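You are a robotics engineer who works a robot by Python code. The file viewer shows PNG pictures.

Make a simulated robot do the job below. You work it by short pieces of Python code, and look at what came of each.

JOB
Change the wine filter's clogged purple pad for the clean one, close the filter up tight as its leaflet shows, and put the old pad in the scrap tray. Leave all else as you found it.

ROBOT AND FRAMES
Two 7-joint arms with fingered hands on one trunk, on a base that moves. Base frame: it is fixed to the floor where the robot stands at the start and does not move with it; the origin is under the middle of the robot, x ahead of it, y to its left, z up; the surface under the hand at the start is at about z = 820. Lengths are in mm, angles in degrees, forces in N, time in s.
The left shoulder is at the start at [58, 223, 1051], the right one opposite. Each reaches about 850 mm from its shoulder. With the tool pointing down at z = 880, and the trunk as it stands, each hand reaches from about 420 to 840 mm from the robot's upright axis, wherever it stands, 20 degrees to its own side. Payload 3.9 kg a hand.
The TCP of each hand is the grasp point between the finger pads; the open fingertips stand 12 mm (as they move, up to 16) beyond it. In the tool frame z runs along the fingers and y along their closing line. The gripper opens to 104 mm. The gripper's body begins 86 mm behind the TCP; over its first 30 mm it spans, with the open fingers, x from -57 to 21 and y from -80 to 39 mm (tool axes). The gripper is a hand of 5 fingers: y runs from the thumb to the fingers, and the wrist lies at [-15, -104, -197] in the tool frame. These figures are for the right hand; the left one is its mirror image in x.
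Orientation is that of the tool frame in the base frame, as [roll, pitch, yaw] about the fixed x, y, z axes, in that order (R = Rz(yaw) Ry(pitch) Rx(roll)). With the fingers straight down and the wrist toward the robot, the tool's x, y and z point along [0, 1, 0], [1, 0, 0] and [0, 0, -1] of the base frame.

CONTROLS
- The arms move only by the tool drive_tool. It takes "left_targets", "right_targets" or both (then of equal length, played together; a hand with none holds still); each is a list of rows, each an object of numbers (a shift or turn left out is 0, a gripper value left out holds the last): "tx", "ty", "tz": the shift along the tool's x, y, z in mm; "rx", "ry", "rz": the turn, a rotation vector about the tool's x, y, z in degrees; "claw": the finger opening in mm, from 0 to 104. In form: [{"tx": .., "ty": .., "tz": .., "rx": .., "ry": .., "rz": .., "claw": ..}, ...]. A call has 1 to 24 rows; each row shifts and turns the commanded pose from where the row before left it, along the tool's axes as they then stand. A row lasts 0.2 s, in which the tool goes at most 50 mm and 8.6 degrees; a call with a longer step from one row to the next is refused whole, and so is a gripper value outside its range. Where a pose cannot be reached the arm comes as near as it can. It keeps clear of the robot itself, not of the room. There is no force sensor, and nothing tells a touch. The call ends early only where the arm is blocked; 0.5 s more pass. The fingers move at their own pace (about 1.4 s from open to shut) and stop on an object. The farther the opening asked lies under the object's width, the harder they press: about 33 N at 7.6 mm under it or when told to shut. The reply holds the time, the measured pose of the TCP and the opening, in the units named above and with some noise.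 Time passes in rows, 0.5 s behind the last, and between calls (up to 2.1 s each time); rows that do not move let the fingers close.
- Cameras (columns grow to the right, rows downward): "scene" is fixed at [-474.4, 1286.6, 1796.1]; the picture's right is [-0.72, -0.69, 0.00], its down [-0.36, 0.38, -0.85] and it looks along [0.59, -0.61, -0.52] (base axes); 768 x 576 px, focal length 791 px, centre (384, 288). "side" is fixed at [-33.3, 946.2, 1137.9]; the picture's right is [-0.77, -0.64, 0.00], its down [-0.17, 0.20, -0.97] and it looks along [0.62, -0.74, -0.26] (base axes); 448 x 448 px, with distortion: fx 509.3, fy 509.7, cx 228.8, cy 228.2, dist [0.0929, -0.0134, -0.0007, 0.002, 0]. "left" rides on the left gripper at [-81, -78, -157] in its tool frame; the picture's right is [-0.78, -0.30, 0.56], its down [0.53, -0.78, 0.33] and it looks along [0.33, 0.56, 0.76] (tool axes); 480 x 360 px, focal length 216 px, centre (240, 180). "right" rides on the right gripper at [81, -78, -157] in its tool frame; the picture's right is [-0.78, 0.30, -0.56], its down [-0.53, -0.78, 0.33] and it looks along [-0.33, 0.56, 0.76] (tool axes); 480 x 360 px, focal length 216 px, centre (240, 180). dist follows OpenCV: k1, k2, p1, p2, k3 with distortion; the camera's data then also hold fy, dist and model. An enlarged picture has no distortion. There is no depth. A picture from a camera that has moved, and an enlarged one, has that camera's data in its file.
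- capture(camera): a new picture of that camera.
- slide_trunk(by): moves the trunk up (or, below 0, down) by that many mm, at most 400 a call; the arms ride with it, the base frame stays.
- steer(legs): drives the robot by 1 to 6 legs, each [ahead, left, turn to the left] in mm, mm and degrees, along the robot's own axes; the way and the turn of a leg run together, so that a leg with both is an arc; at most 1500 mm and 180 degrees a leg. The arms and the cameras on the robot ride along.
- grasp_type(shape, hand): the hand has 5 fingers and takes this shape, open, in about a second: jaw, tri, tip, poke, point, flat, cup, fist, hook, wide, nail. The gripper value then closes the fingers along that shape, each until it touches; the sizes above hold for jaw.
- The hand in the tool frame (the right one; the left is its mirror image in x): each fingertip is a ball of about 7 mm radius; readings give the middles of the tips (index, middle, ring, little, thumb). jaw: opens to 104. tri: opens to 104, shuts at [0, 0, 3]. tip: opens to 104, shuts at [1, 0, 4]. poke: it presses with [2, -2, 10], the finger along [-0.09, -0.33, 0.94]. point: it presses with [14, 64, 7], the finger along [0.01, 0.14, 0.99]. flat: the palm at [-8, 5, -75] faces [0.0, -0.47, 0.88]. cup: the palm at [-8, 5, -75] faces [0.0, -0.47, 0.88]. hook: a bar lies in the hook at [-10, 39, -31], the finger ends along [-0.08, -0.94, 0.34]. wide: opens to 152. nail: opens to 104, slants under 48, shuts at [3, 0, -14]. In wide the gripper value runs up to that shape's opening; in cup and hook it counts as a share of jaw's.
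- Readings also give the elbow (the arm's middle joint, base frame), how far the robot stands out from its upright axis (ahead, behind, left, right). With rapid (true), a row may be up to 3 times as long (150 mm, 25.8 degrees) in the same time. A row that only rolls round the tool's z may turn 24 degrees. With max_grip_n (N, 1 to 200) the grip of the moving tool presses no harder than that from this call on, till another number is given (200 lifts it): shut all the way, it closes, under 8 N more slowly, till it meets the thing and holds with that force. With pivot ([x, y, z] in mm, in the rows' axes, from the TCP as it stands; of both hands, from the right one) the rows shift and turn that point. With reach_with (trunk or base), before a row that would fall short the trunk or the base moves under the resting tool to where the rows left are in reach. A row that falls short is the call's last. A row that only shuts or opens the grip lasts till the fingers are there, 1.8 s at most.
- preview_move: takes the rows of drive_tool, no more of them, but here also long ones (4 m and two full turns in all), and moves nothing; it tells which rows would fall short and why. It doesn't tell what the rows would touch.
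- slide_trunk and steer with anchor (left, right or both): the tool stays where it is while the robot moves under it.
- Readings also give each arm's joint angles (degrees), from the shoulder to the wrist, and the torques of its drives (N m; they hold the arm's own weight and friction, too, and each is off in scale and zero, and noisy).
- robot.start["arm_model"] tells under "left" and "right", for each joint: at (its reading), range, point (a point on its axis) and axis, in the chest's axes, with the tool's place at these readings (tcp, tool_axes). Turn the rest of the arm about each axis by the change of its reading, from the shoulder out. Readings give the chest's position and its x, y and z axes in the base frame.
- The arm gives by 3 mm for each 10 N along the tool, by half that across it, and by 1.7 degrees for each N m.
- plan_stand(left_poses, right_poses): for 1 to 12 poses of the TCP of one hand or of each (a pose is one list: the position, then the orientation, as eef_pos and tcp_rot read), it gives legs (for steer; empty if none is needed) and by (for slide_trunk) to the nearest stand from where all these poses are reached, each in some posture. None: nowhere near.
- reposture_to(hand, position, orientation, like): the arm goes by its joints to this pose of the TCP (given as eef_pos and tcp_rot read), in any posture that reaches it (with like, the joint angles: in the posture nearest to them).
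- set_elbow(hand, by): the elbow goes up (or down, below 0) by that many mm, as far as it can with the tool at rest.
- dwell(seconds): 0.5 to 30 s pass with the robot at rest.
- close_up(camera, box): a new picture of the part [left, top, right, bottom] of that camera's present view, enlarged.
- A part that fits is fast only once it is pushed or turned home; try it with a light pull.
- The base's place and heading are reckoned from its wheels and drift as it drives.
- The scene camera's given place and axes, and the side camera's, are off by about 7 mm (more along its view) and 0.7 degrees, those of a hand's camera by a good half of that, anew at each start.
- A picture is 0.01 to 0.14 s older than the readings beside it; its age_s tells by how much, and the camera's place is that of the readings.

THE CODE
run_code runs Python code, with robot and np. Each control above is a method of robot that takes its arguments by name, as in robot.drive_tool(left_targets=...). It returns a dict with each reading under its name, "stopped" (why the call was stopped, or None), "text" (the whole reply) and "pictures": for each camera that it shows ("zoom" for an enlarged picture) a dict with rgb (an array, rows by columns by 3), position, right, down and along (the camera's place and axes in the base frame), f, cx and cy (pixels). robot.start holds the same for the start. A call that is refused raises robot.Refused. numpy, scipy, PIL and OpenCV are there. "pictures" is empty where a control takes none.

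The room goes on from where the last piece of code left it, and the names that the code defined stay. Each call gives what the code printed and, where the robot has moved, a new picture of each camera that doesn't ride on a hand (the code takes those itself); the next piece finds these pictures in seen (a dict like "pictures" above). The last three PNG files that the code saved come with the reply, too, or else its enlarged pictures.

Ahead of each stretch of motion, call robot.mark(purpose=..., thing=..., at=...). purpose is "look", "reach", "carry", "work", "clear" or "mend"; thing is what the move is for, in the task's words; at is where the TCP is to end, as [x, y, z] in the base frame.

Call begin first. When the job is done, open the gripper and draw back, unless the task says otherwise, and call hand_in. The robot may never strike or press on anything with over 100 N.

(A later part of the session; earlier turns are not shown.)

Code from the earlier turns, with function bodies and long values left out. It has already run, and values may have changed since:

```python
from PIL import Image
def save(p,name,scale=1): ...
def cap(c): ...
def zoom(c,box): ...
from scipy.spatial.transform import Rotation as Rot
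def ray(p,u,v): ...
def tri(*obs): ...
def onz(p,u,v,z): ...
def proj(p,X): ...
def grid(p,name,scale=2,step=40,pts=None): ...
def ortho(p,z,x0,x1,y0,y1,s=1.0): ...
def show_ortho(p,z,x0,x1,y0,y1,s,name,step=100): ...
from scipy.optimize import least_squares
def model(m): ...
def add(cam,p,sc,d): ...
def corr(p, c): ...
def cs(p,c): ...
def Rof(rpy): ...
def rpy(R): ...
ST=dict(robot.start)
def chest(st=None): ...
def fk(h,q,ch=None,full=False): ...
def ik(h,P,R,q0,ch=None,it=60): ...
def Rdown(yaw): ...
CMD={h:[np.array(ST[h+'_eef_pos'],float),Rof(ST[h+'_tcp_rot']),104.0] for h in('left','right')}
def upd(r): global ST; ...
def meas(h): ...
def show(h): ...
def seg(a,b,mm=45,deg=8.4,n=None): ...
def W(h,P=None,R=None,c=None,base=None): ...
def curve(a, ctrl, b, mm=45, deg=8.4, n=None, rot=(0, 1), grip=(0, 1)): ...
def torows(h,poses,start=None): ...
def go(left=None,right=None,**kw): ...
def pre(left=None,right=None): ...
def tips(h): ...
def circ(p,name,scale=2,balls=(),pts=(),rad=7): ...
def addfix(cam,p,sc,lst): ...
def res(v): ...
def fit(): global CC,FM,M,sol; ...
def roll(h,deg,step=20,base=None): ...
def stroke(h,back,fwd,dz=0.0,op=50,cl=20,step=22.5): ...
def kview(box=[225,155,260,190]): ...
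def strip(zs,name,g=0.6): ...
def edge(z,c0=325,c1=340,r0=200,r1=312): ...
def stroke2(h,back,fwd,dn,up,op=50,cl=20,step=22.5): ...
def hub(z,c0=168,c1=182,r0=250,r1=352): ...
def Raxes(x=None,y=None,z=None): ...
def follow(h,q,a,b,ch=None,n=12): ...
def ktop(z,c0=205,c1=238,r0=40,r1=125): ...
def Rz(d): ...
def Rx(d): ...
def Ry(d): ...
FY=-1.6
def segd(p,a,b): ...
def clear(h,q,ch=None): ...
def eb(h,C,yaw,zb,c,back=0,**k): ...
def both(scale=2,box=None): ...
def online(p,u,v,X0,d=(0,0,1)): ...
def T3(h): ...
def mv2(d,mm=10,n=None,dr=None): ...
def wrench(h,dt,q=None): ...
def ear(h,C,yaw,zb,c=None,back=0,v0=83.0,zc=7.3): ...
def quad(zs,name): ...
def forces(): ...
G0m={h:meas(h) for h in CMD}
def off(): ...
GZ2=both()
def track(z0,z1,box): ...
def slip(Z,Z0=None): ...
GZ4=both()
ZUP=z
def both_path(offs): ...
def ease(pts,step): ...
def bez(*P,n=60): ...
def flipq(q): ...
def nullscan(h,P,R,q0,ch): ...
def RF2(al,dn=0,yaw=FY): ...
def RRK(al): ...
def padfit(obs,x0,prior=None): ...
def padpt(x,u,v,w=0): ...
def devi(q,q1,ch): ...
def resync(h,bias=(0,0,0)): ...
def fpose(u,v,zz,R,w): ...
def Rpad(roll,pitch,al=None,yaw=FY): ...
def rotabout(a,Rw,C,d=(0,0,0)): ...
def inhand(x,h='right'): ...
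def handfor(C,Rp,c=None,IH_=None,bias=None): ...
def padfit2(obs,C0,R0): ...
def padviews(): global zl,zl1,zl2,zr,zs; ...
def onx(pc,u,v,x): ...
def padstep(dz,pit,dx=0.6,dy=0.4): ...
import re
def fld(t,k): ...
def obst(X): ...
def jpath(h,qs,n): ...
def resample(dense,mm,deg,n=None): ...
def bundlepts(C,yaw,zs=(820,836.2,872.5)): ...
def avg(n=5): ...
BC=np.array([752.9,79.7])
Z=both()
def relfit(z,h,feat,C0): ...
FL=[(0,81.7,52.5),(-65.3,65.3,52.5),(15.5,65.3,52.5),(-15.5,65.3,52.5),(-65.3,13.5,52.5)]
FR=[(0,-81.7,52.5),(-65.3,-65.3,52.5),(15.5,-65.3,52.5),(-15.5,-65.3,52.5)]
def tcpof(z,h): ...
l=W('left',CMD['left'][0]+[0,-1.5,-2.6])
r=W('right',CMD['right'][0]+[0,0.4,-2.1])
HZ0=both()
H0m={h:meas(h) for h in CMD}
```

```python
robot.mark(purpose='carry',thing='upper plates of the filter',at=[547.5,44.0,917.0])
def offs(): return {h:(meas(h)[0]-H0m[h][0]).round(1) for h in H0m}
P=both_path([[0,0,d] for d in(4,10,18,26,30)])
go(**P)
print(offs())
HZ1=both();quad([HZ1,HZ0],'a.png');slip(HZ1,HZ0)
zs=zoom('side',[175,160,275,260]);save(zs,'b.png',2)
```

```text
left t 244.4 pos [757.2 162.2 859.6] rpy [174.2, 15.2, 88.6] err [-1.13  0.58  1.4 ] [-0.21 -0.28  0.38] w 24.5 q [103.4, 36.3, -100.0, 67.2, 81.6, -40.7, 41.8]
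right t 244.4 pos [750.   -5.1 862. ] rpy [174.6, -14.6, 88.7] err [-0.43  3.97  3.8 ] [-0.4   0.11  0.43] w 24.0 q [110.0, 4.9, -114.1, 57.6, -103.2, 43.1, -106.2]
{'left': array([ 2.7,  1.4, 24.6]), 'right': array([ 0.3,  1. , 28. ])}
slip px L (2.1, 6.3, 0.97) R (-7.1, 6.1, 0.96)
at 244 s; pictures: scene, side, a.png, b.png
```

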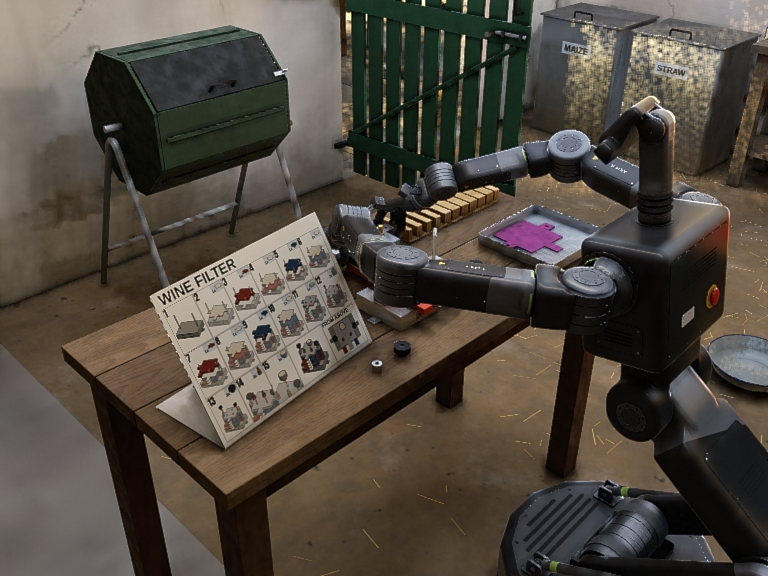

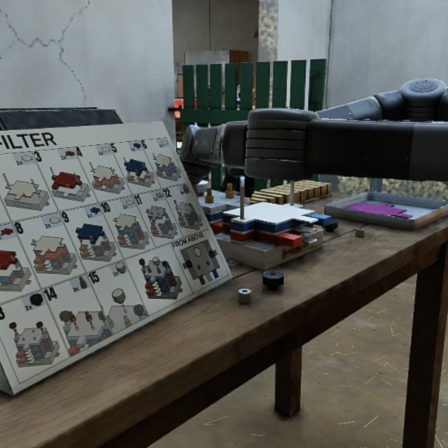

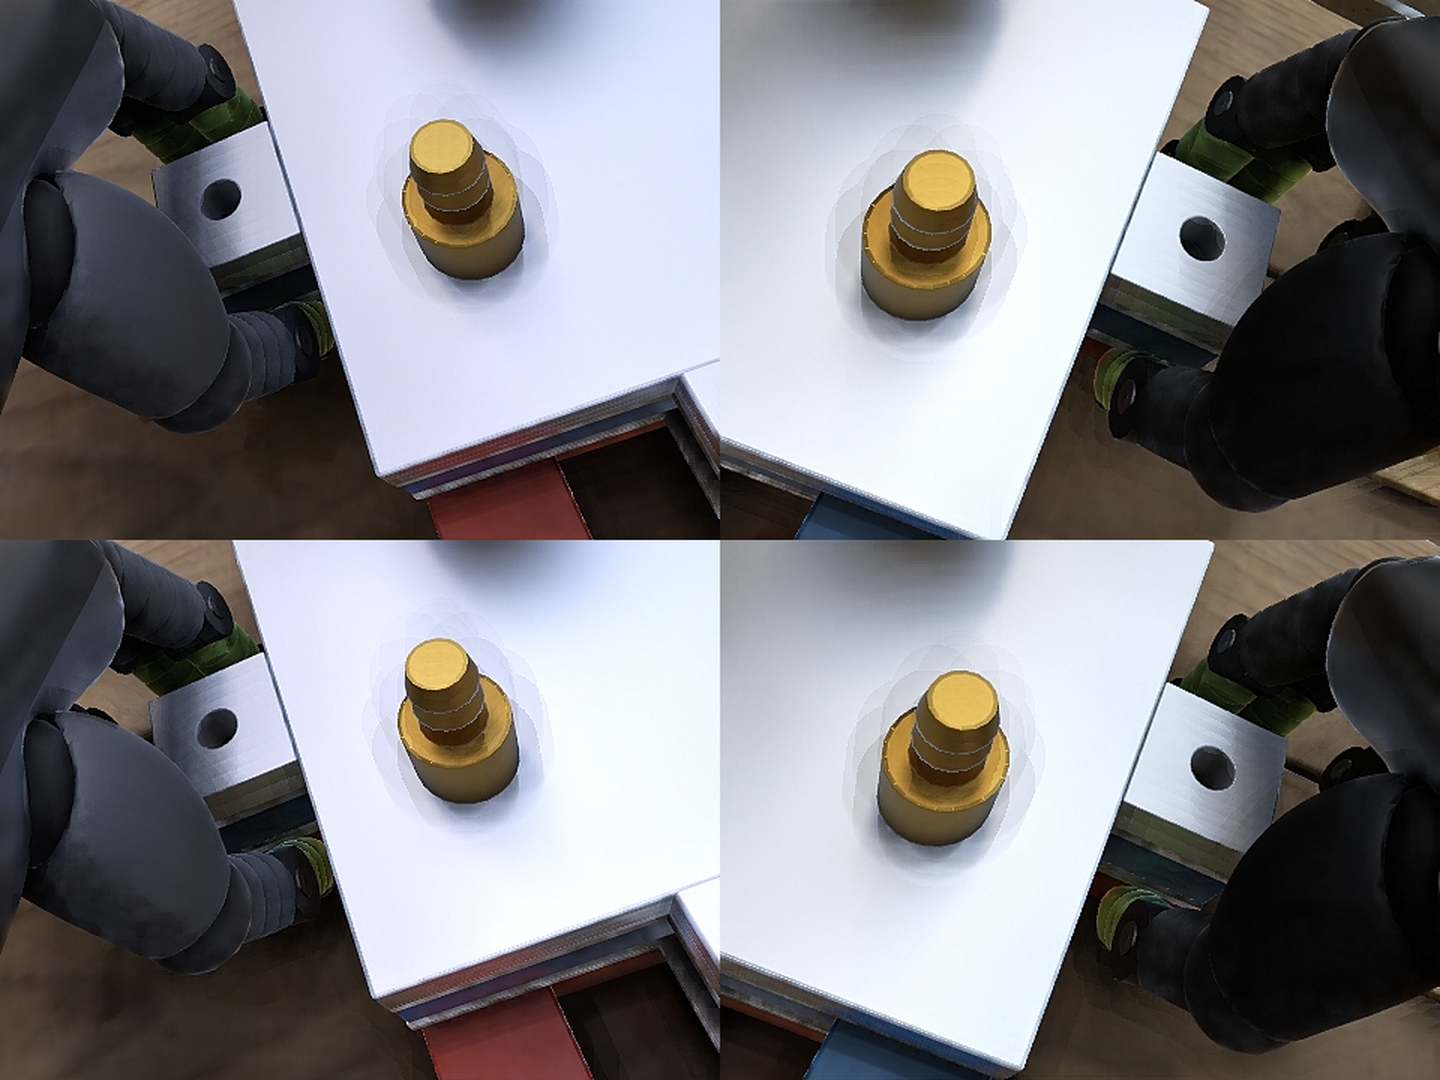

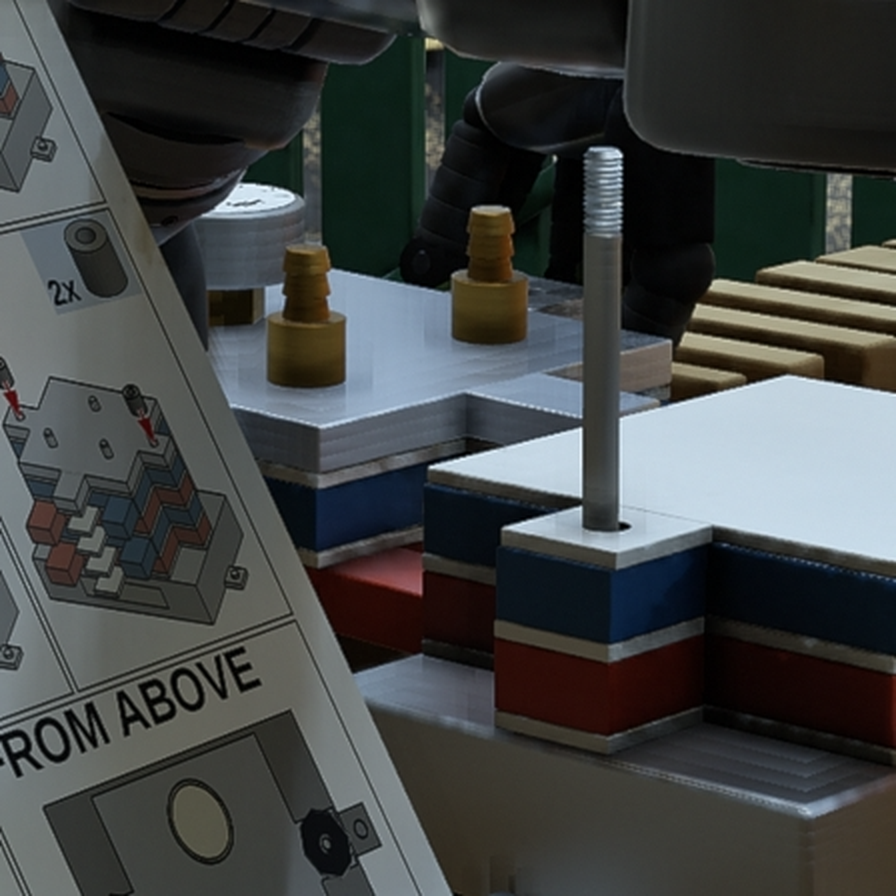

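```python
FEAT={'left':[((218,188),873),((262,112),873),((295,220),873),((373,459),873),((674,353),873),((437,124),910)],
      'right':[((493,227),873),((448,142),873),((404,259),873),((242,158),910),((566,197),873)]}
def bfit(Zn,verbose=True):
    out={}
    for i,h in enumerate(('left','right')):
        p0=cs(HZ0[i],h);X=[];U=[]
        for (u,v),z in FEAT[h]:
            u/=1.5;v/=1.5;s=20 if z>900 or (u,v)==FEAT[h][0][0] else 16
            du,dv,c=track(HZ0[i],Zn[i],(int(u-s),int(v-s),int(u+s),int(v+s)))
            if c>0.8: X.append(onz(p0,u,v,z));U.append((u+du,v+dv))
        X=np.array(X);U=np.array(U);G=H0m[h][0]+[0,0,-3.5]
        def f(x):
            R=Rot.from_rotvec(np.radians(x[3:])).as_matrix()
            return np.r_[np.concatenate([proj(p0,G+x[:3]+R@(Xi-G))-u for Xi,u in zip(X,U)]),x[3]*.5,x[5]*.5]
        s=least_squares(f,np.zeros(6));out[h]=s.x
        if verbose: print(h,len(X),'in-hand shift',s.x[:3],'rot',s.x[3:],'rms',np.std(s.fun).round(2))
    return out
bfit(HZ1)
```

```text
left 6 in-hand shift [-1.5  -0.1  -1.28] rot [-0.5  -0.95 -0.39] rms 0.17
right 5 in-hand shift [-1.69  0.98 -1.98] rot [-0.69 -0.33  0.4 ] rms 0.97
at 244 s; pictures: none, as the robot has not moved
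```

```python
for nm in('GZ2','GZ4'):
    print(nm);bfit(globals()[nm])
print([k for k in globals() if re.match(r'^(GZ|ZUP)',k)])
zl=zoom('left',[245,190,325,250]);zr=zoom('right',[170,200,250,260])
strip([zl,zr],'a.png',0.5)
im=Image.open('a.png');im.resize((int(im.width*1.6),int(im.height*1.6)),Image.LANCZOS).save('a.png')
```

```text
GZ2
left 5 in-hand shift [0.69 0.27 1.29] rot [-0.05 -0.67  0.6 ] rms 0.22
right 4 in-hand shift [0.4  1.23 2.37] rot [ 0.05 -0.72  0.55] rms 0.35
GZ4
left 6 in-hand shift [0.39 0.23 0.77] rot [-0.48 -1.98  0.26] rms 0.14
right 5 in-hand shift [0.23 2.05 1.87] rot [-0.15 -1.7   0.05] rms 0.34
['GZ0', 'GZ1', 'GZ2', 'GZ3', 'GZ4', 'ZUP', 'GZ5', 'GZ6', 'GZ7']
at 244 s; pictures: a.png
```

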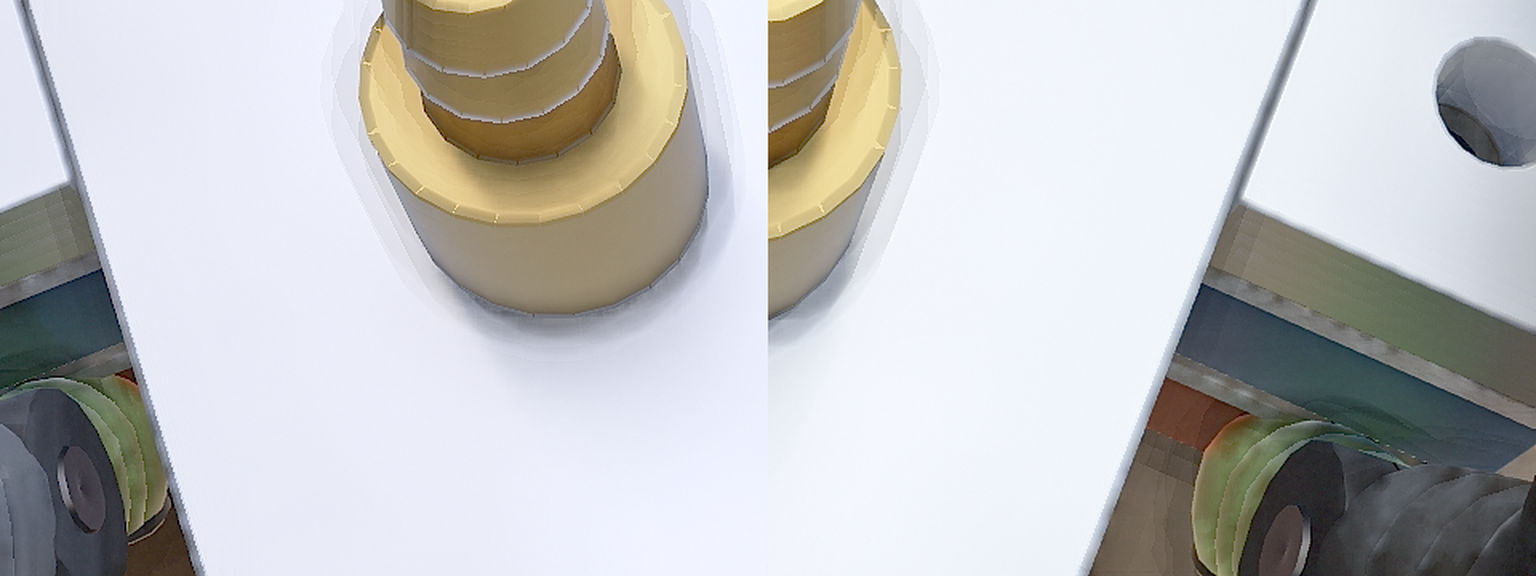

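```python
for nm in('GZ0','GZ1','GZ3','GZ5','GZ6','GZ7'):
    print(nm)
    try: bfit(globals()[nm])
    except Exception as e: print(e)
zl=zoom('left',[220,170,280,215]);zr=zoom('right',[218,172,278,217])
zl2=zoom('left',[262,215,382,305]);zr2=zoom('right',[100,225,220,315])
im=np.vstack([np.hstack([zl['rgb'],zr['rgb']]),np.hstack([zl2['rgb'],zr2['rgb']])]).astype(float)
Image.fromarray((255*(im/255)**0.6).astype(np.uint8)).resize((1440,1080),Image.LANCZOS).save('a.png')
zs=zoom('side',[195,195,235,235]);save(zs,'b.png',2)
```

```text
GZ0
left 5 in-hand shift [0.71 0.77 2.27] rot [-0.16 -0.23  0.55] rms 0.14
right 4 in-hand shift [-64.46  -5.54 111.22] rot [-90.59 -65.33 -61.92] rms 20.26
GZ1
left 5 in-hand shift [0.95 0.13 1.21] rot [ 1.53 -0.58  0.43] rms 0.29
right 4 in-hand shift [-63.85  -6.43 110.58] rot [-91.87 -66.26 -61.46] rms 19.67
GZ3
left 6 in-hand shift [0.37 0.34 0.93] rot [-1.15 -1.53  0.37] rms 0.2
right 5 in-hand shift [0.41 2.07 2.66] rot [-0.41 -1.78 -0.12] rms 0.96
GZ5
left 6 in-hand shift [0.3  0.9  0.33] rot [-0.85 -2.72  0.56] rms 0.18
right 5 in-hand shift [-0.64  2.41  2.64] rot [-0.02 -2.77 -0.04] rms 1.04
GZ6
left 6 in-hand shift [1.58 0.75 0.83] rot [-0.1  -0.62  0.39] rms 0.07
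right 5 in-hand shift [0.21 1.93 2.73] rot [ 0.27 -1.14 -0.49] rms 1.24
GZ7
left 4 in-hand shift [-23.11 -71.84   8.44] rot [-88.87  21.33  19.49] rms 14.32
right 3 in-hand shift [-21.85  46.25 -38.69] rot [36.92 17.91 -5.92] rms 7.63
at 244 s; pictures: a.png, b.png
```

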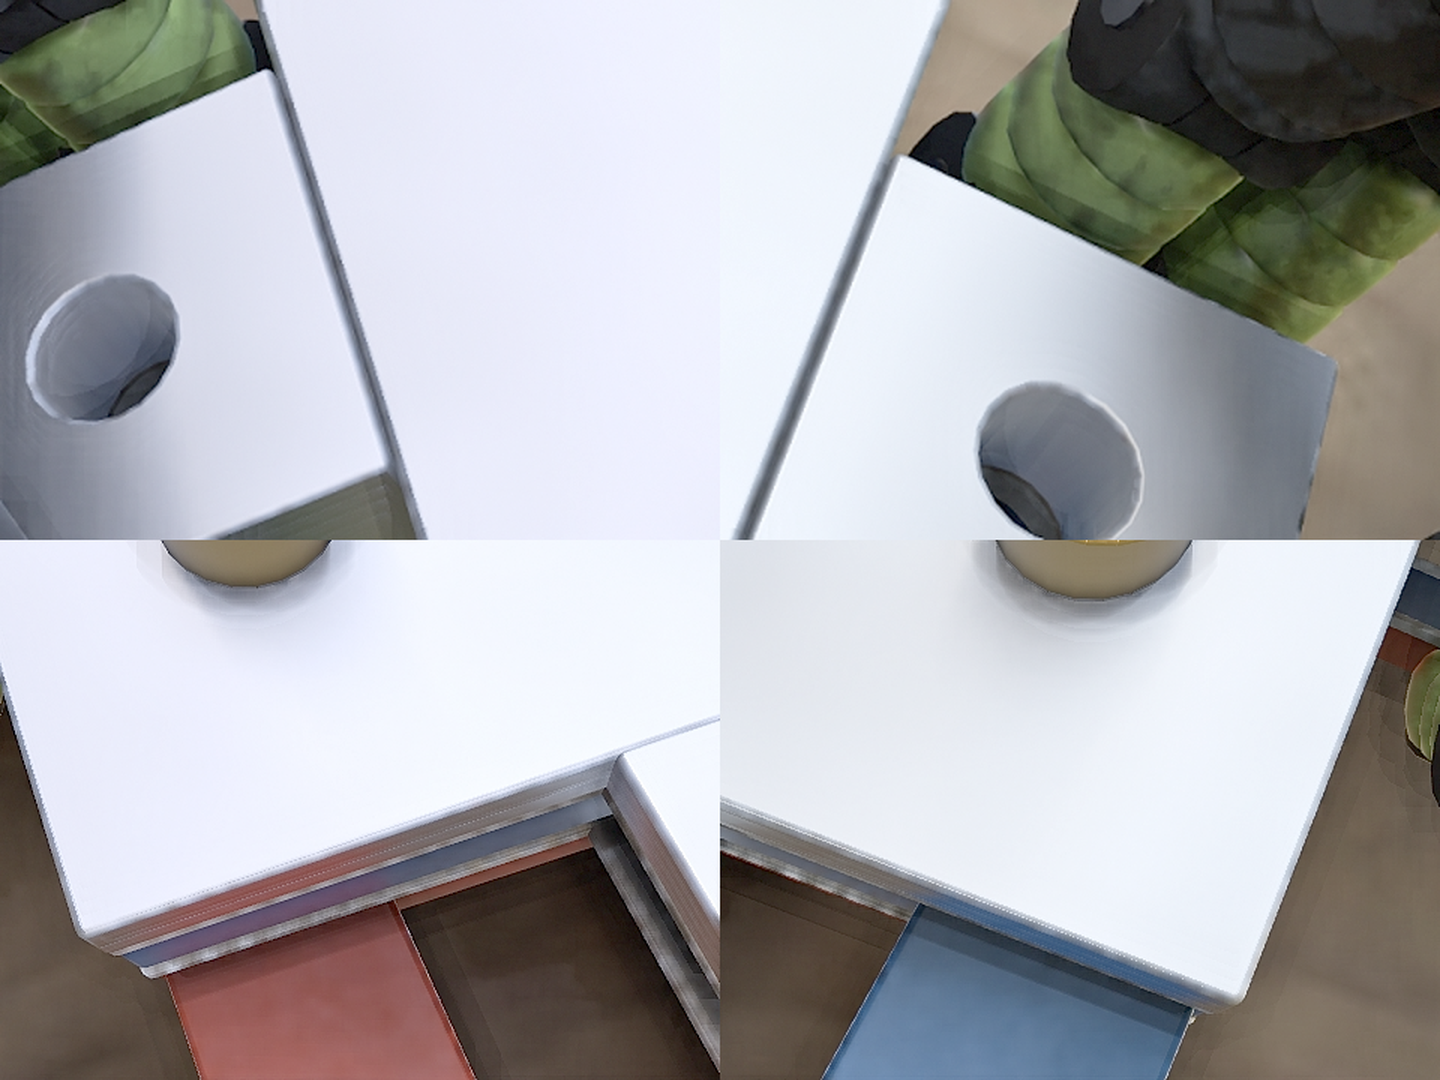

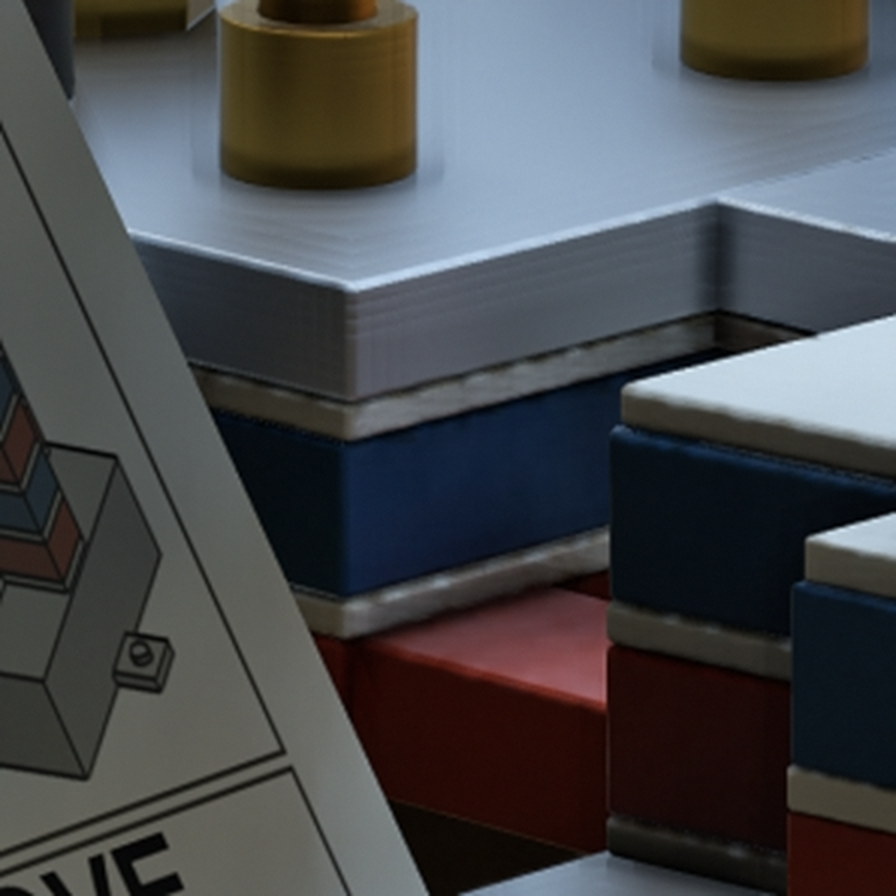

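```python
TM={'left':np.array([553.3,211.7,1012.0]),'right':np.array([549.3,44.7,1011.6])}
BB={'left':np.array([-0.8,0,1.7]),'right':np.array([-0.5,2.2,3.0])}
D={h:TM[h]-BB[h]-CMD[h][0] for h in TM};Dm=(D['left']+D['right'])/2;print(D)
pts=ease(bez([0,0,0],[0,0,120],[-10,0,175],[-70,12,Dm[2]+8],Dm+[0,0,0]),19)
n=len(pts);print(n)
CP={h:[] for h in TM}
for i,d in enumerate(pts):
    f=(i+1)/n
    for h in TM:
        e=(D[h]-Dm)*np.array([f,f,min(1,(i+1)/3)])
        CP[h].append([CMD[h][0]+d+e,Ry(1.0*min(1,(i+1)/6))@CMD[h][1],15.0])
q=np.array(ST['left_joint angles']);q2=np.array(ST['right_joint angles'])
for d,wl,wr in zip(pts,CP['left'],CP['right']):
    q,e=ik('left',wl[0],wl[1],q);q2,e2=ik('right',wr[0],wr[1],q2)
    print((np.array([753,80,845])+d).round(0),q.round(0),clear('left',q)[:2],q2.round(0),round(e+e2,1))
```

```text
{'left': array([-204.23,   50.08,  152.1 ]), 'right': array([-200.63,   51.57,  150.4 ])}
20
[753.  80. 851.] [ 103.   36. -100.   66.   83.  -41.   40.] (68, 83) [ 110.    5. -114.   58. -103.   43. -106.] 0.0
[753.  80. 863.] [105.  36. -99.  66.  84. -43.  39.] (71, 92) [ 111.    5. -113.   58. -102.   44. -107.] 0.0
[753.  80. 882.] [106.  36. -98.  65.  85. -45.  38.] (75, 106) [ 112.    6. -112.   58. -100.   46. -109.] 0.0
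[752.  80. 900.] [108.  36. -98.  65.  87. -47.  38.] (80, 121) [ 114.    6. -111.   57.  -98.   47. -111.] 0.0
[750.  80. 918.] [109.  35. -97.  65.  88. -49.  37.] (85, 135) [ 115.    6. -110.   57.  -97.   49. -112.] 0.0
[748.  81. 937.] [111.  35. -97.  65.  89. -51.  36.] (93, 150) [ 117.    6. -109.   57.  -95.   51. -113.] 0.0
[743.  81. 955.] [113.  36. -96.  66.  89. -53.  37.] (103, 164) [ 118.    6. -108.   57.  -94.   52. -114.] 0.0
[736.  83. 971.] [115.  37. -96.  67.  90. -55.  37.] (115, 178) [ 120.    6. -108.   59.  -93.   54. -114.] 0.0
[725.  85. 986.] [116.  38. -96.  70.  90. -56.  38.] (127, 191) [ 122.    7. -108.   61.  -93.   55. -112.] 0.0
[709.  88. 995.] [118.  41. -96.  74.  89. -58.  40.] (138, 201) [ 124.    8. -107.   65.  -93.   56. -109.] 0.0
[ 692.   92. 1000.] [119.  44. -96.  79.  89. -59.  42.] (147, 208) [ 126.    9. -108.   70.  -94.   57. -106.] 0.0
[ 674.   97. 1002.] [120.  47. -96.  83.  88. -59.  44.] (155, 212) [ 128.   10. -108.   74.  -95.   58. -102.] 0.0
[ 657.  101. 1003.] [121.  50. -96.  88.  87. -60.  46.] (164, 215) [ 129.   11. -108.   79.  -96.   59.  -98.] 0.0
[ 639.  106. 1002.] [122.  53. -97.  93.  87. -61.  48.] (173, 218) [ 131.   11. -108.   83.  -97.   59.  -95.] 0.0
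[ 621.  111. 1001.] [123.  55. -97.  97.  86. -61.  49.] (184, 221) [ 132.   11. -108.   86.  -97.   60.  -91.] 0.0
[ 603.  116. 1000.] [124.  58. -97. 101.  86. -62.  51.] (195, 225) [ 133.   12. -108.   90.  -98.   61.  -88.] 0.0
[586. 121. 999.] [125.  61. -97. 105.  85. -63.  52.] (208, 230) [ 134.   11. -108.   93.  -99.   62.  -84.] 0.0
[568. 126. 997.] [125.  64. -96. 109.  85. -64.  52.] (221, 237) [ 135.   11. -107.   96.  -99.   63.  -81.] 0.0
[556. 129. 997.] [126.  66. -96. 111.  85. -64.  53.] (230, 243) [ 136.   11. -107.   98.  -99.   63.  -79.] 0.0
[551. 131. 996.] [126.  67. -96. 112.  85. -65.  53.] (235, 246) [ 136.   11. -107.   99.  -99.   64.  -78.] 0.0
at 244 s; pictures: none, as the robot has not moved
```

```python
robot.mark(purpose='carry',thing='upper plates of the filter',at=[549.3,44.7,1011.6])
go(**CP)
print(offs())
HZ2=both();quad([HZ2,GZ4],'a.png');bfit(HZ2)
print(ZUP['f'],ZUP['cx'],ZUP['cy'])
zs=zoom('side',[215,130,335,250]);save(zs,'b.png',2.5);save(ZUP,'c.png',2.5)
```

```text
left t 249.0 pos [ 552.   213.1 1011. ] rpy [175.4, 14.9, 89.1] err [-2.1  1.4  0.7] [ 0.12 -0.13  0.57] w 24.5 q [127.1, 67.0, -96.5, 112.6, 85.0, -65.1, 53.9]
right t 249.0 pos [ 551.2   44.  1013.2] rpy [175.4, -14.5, 88.7] err [1.4 1.5 4.6] [-0.47 -0.12  0.63] w 23.6 q [137.8, 10.3, -107.7, 97.8, -97.2, 62.5, -79.7]
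{'left': array([-202.5,   52.3,  176. ]), 'right': array([-198.5,   50.1,  179.2])}
left 6 in-hand shift [-1.59 -0.75 -1.7 ] rot [-1.03 -1.52  1.58] rms 0.3
right 5 in-hand shift [-0.65  0.28 -2.72] rot [-0.92 -0.84  1.97] rms 1.09
1763.0 82.3 441.2
at 249 s; pictures: scene, side, a.png, b.png, c.png
```

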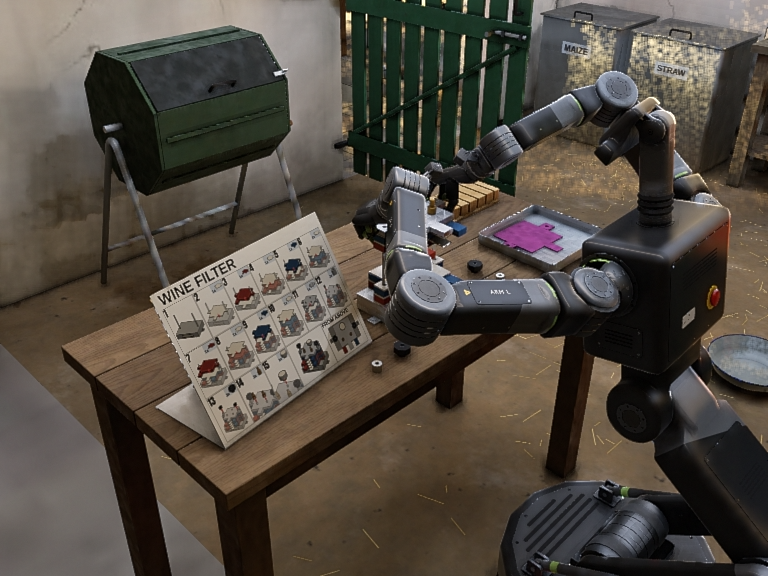

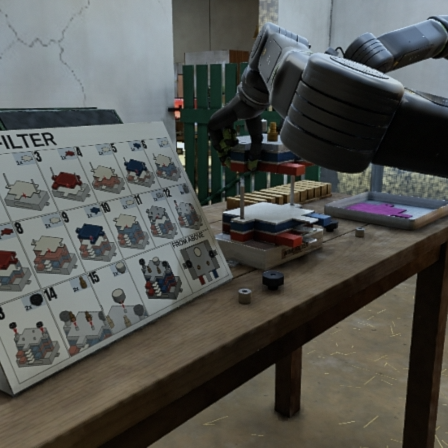

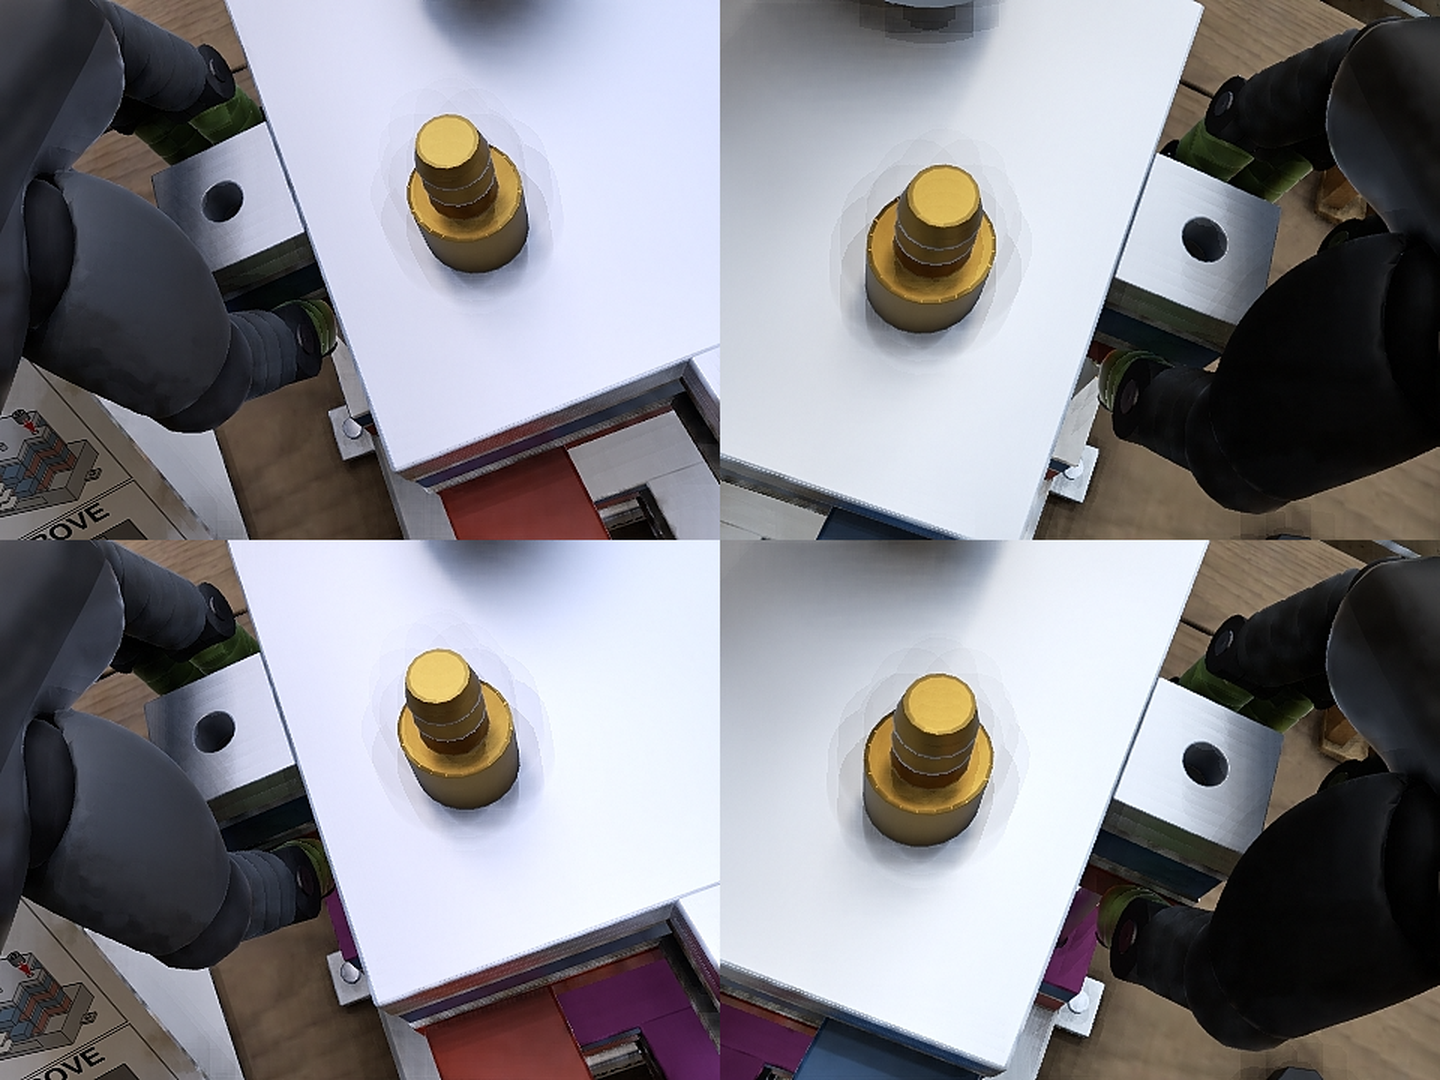

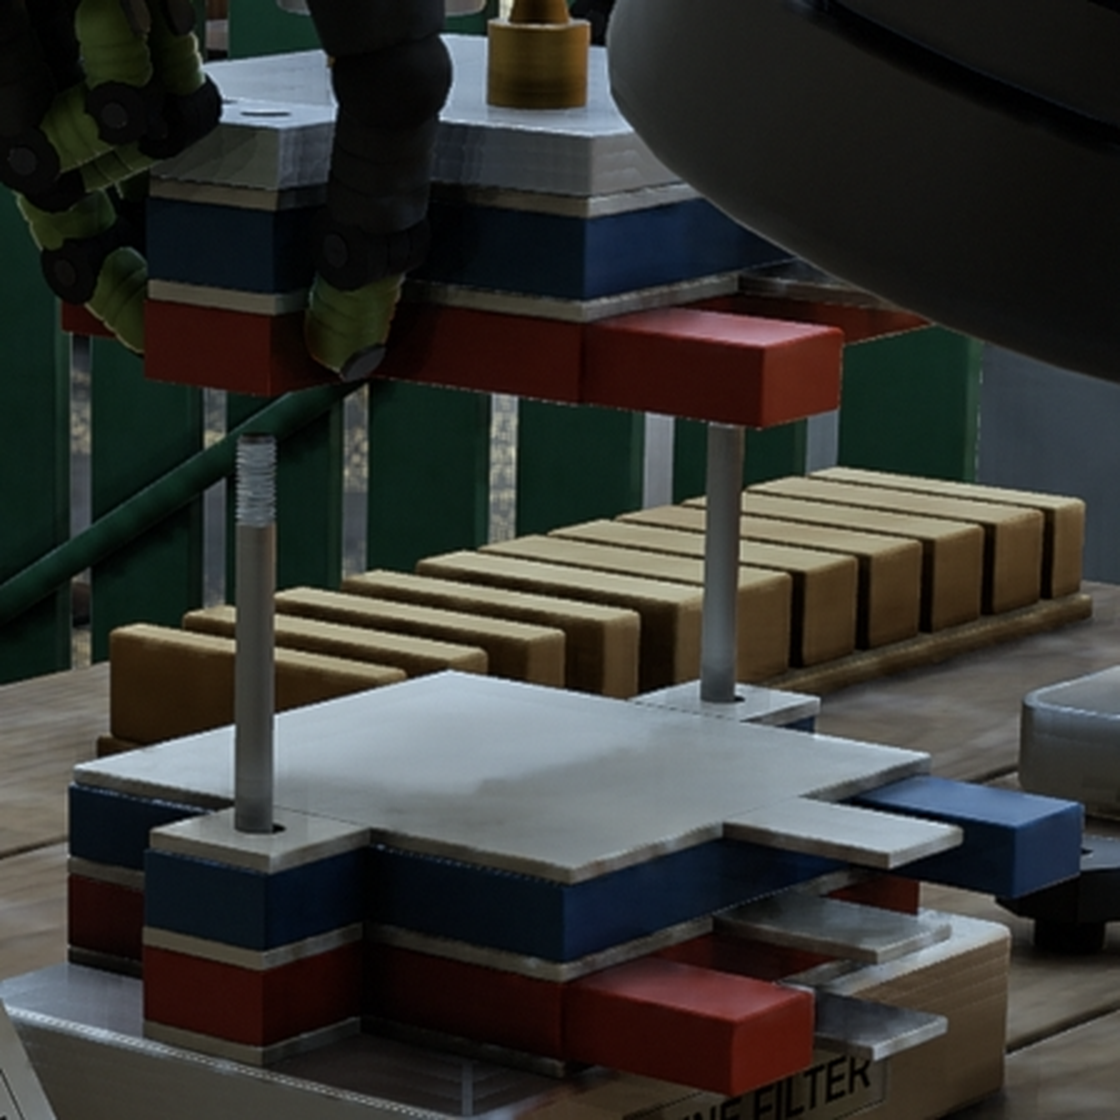

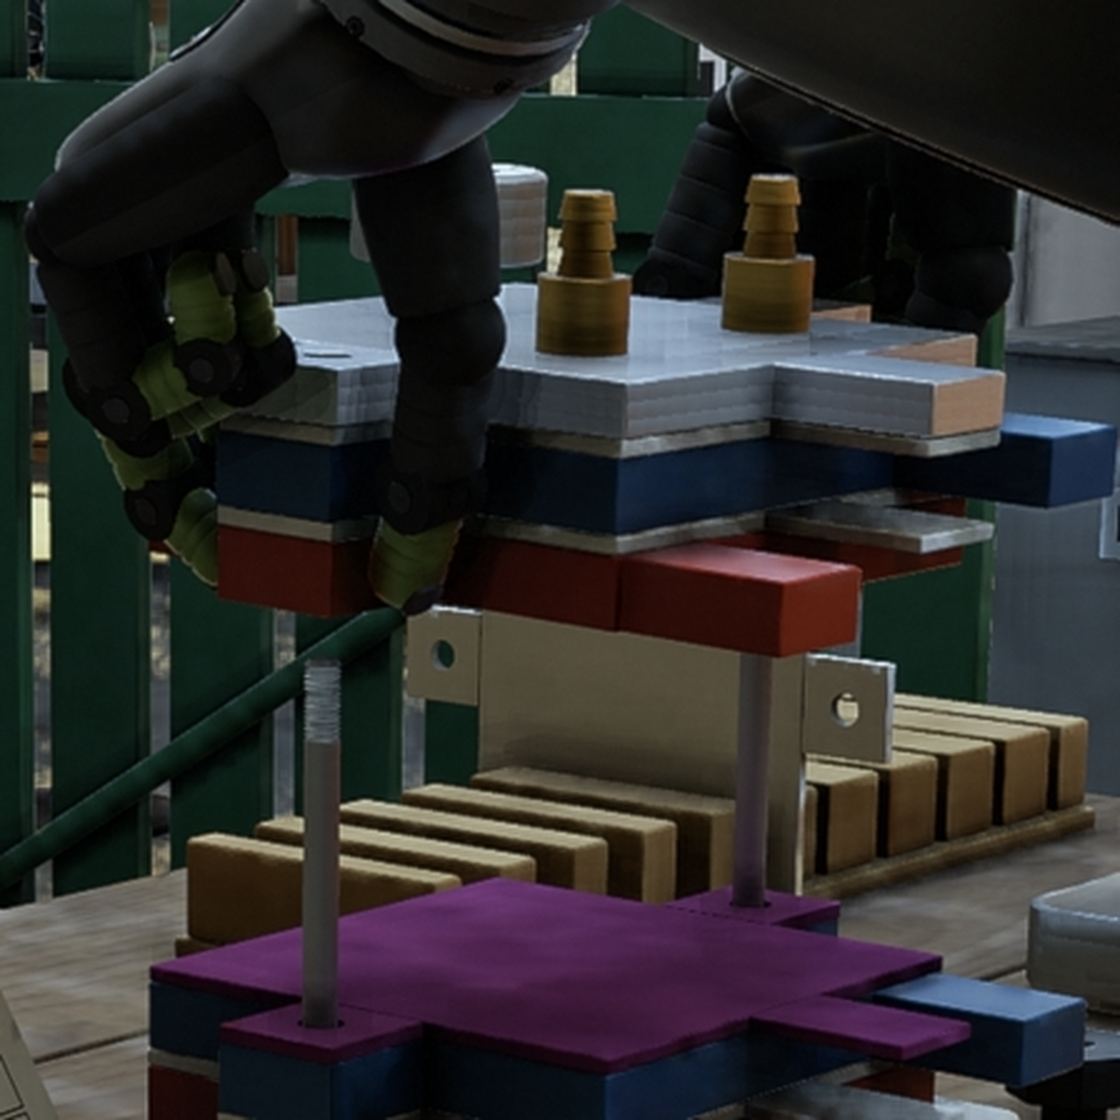

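```python
zc=zoom('scene',[350,190,480,320]);save(zc,'a.png',2)
zl=zoom('left',[200,150,480,360]);save(zl,'b.png',3)
zr=zoom('right',[0,150,280,360]);save(zr,'c.png',3)
```

```text
at 249 s; pictures: a.png, b.png, c.png
```

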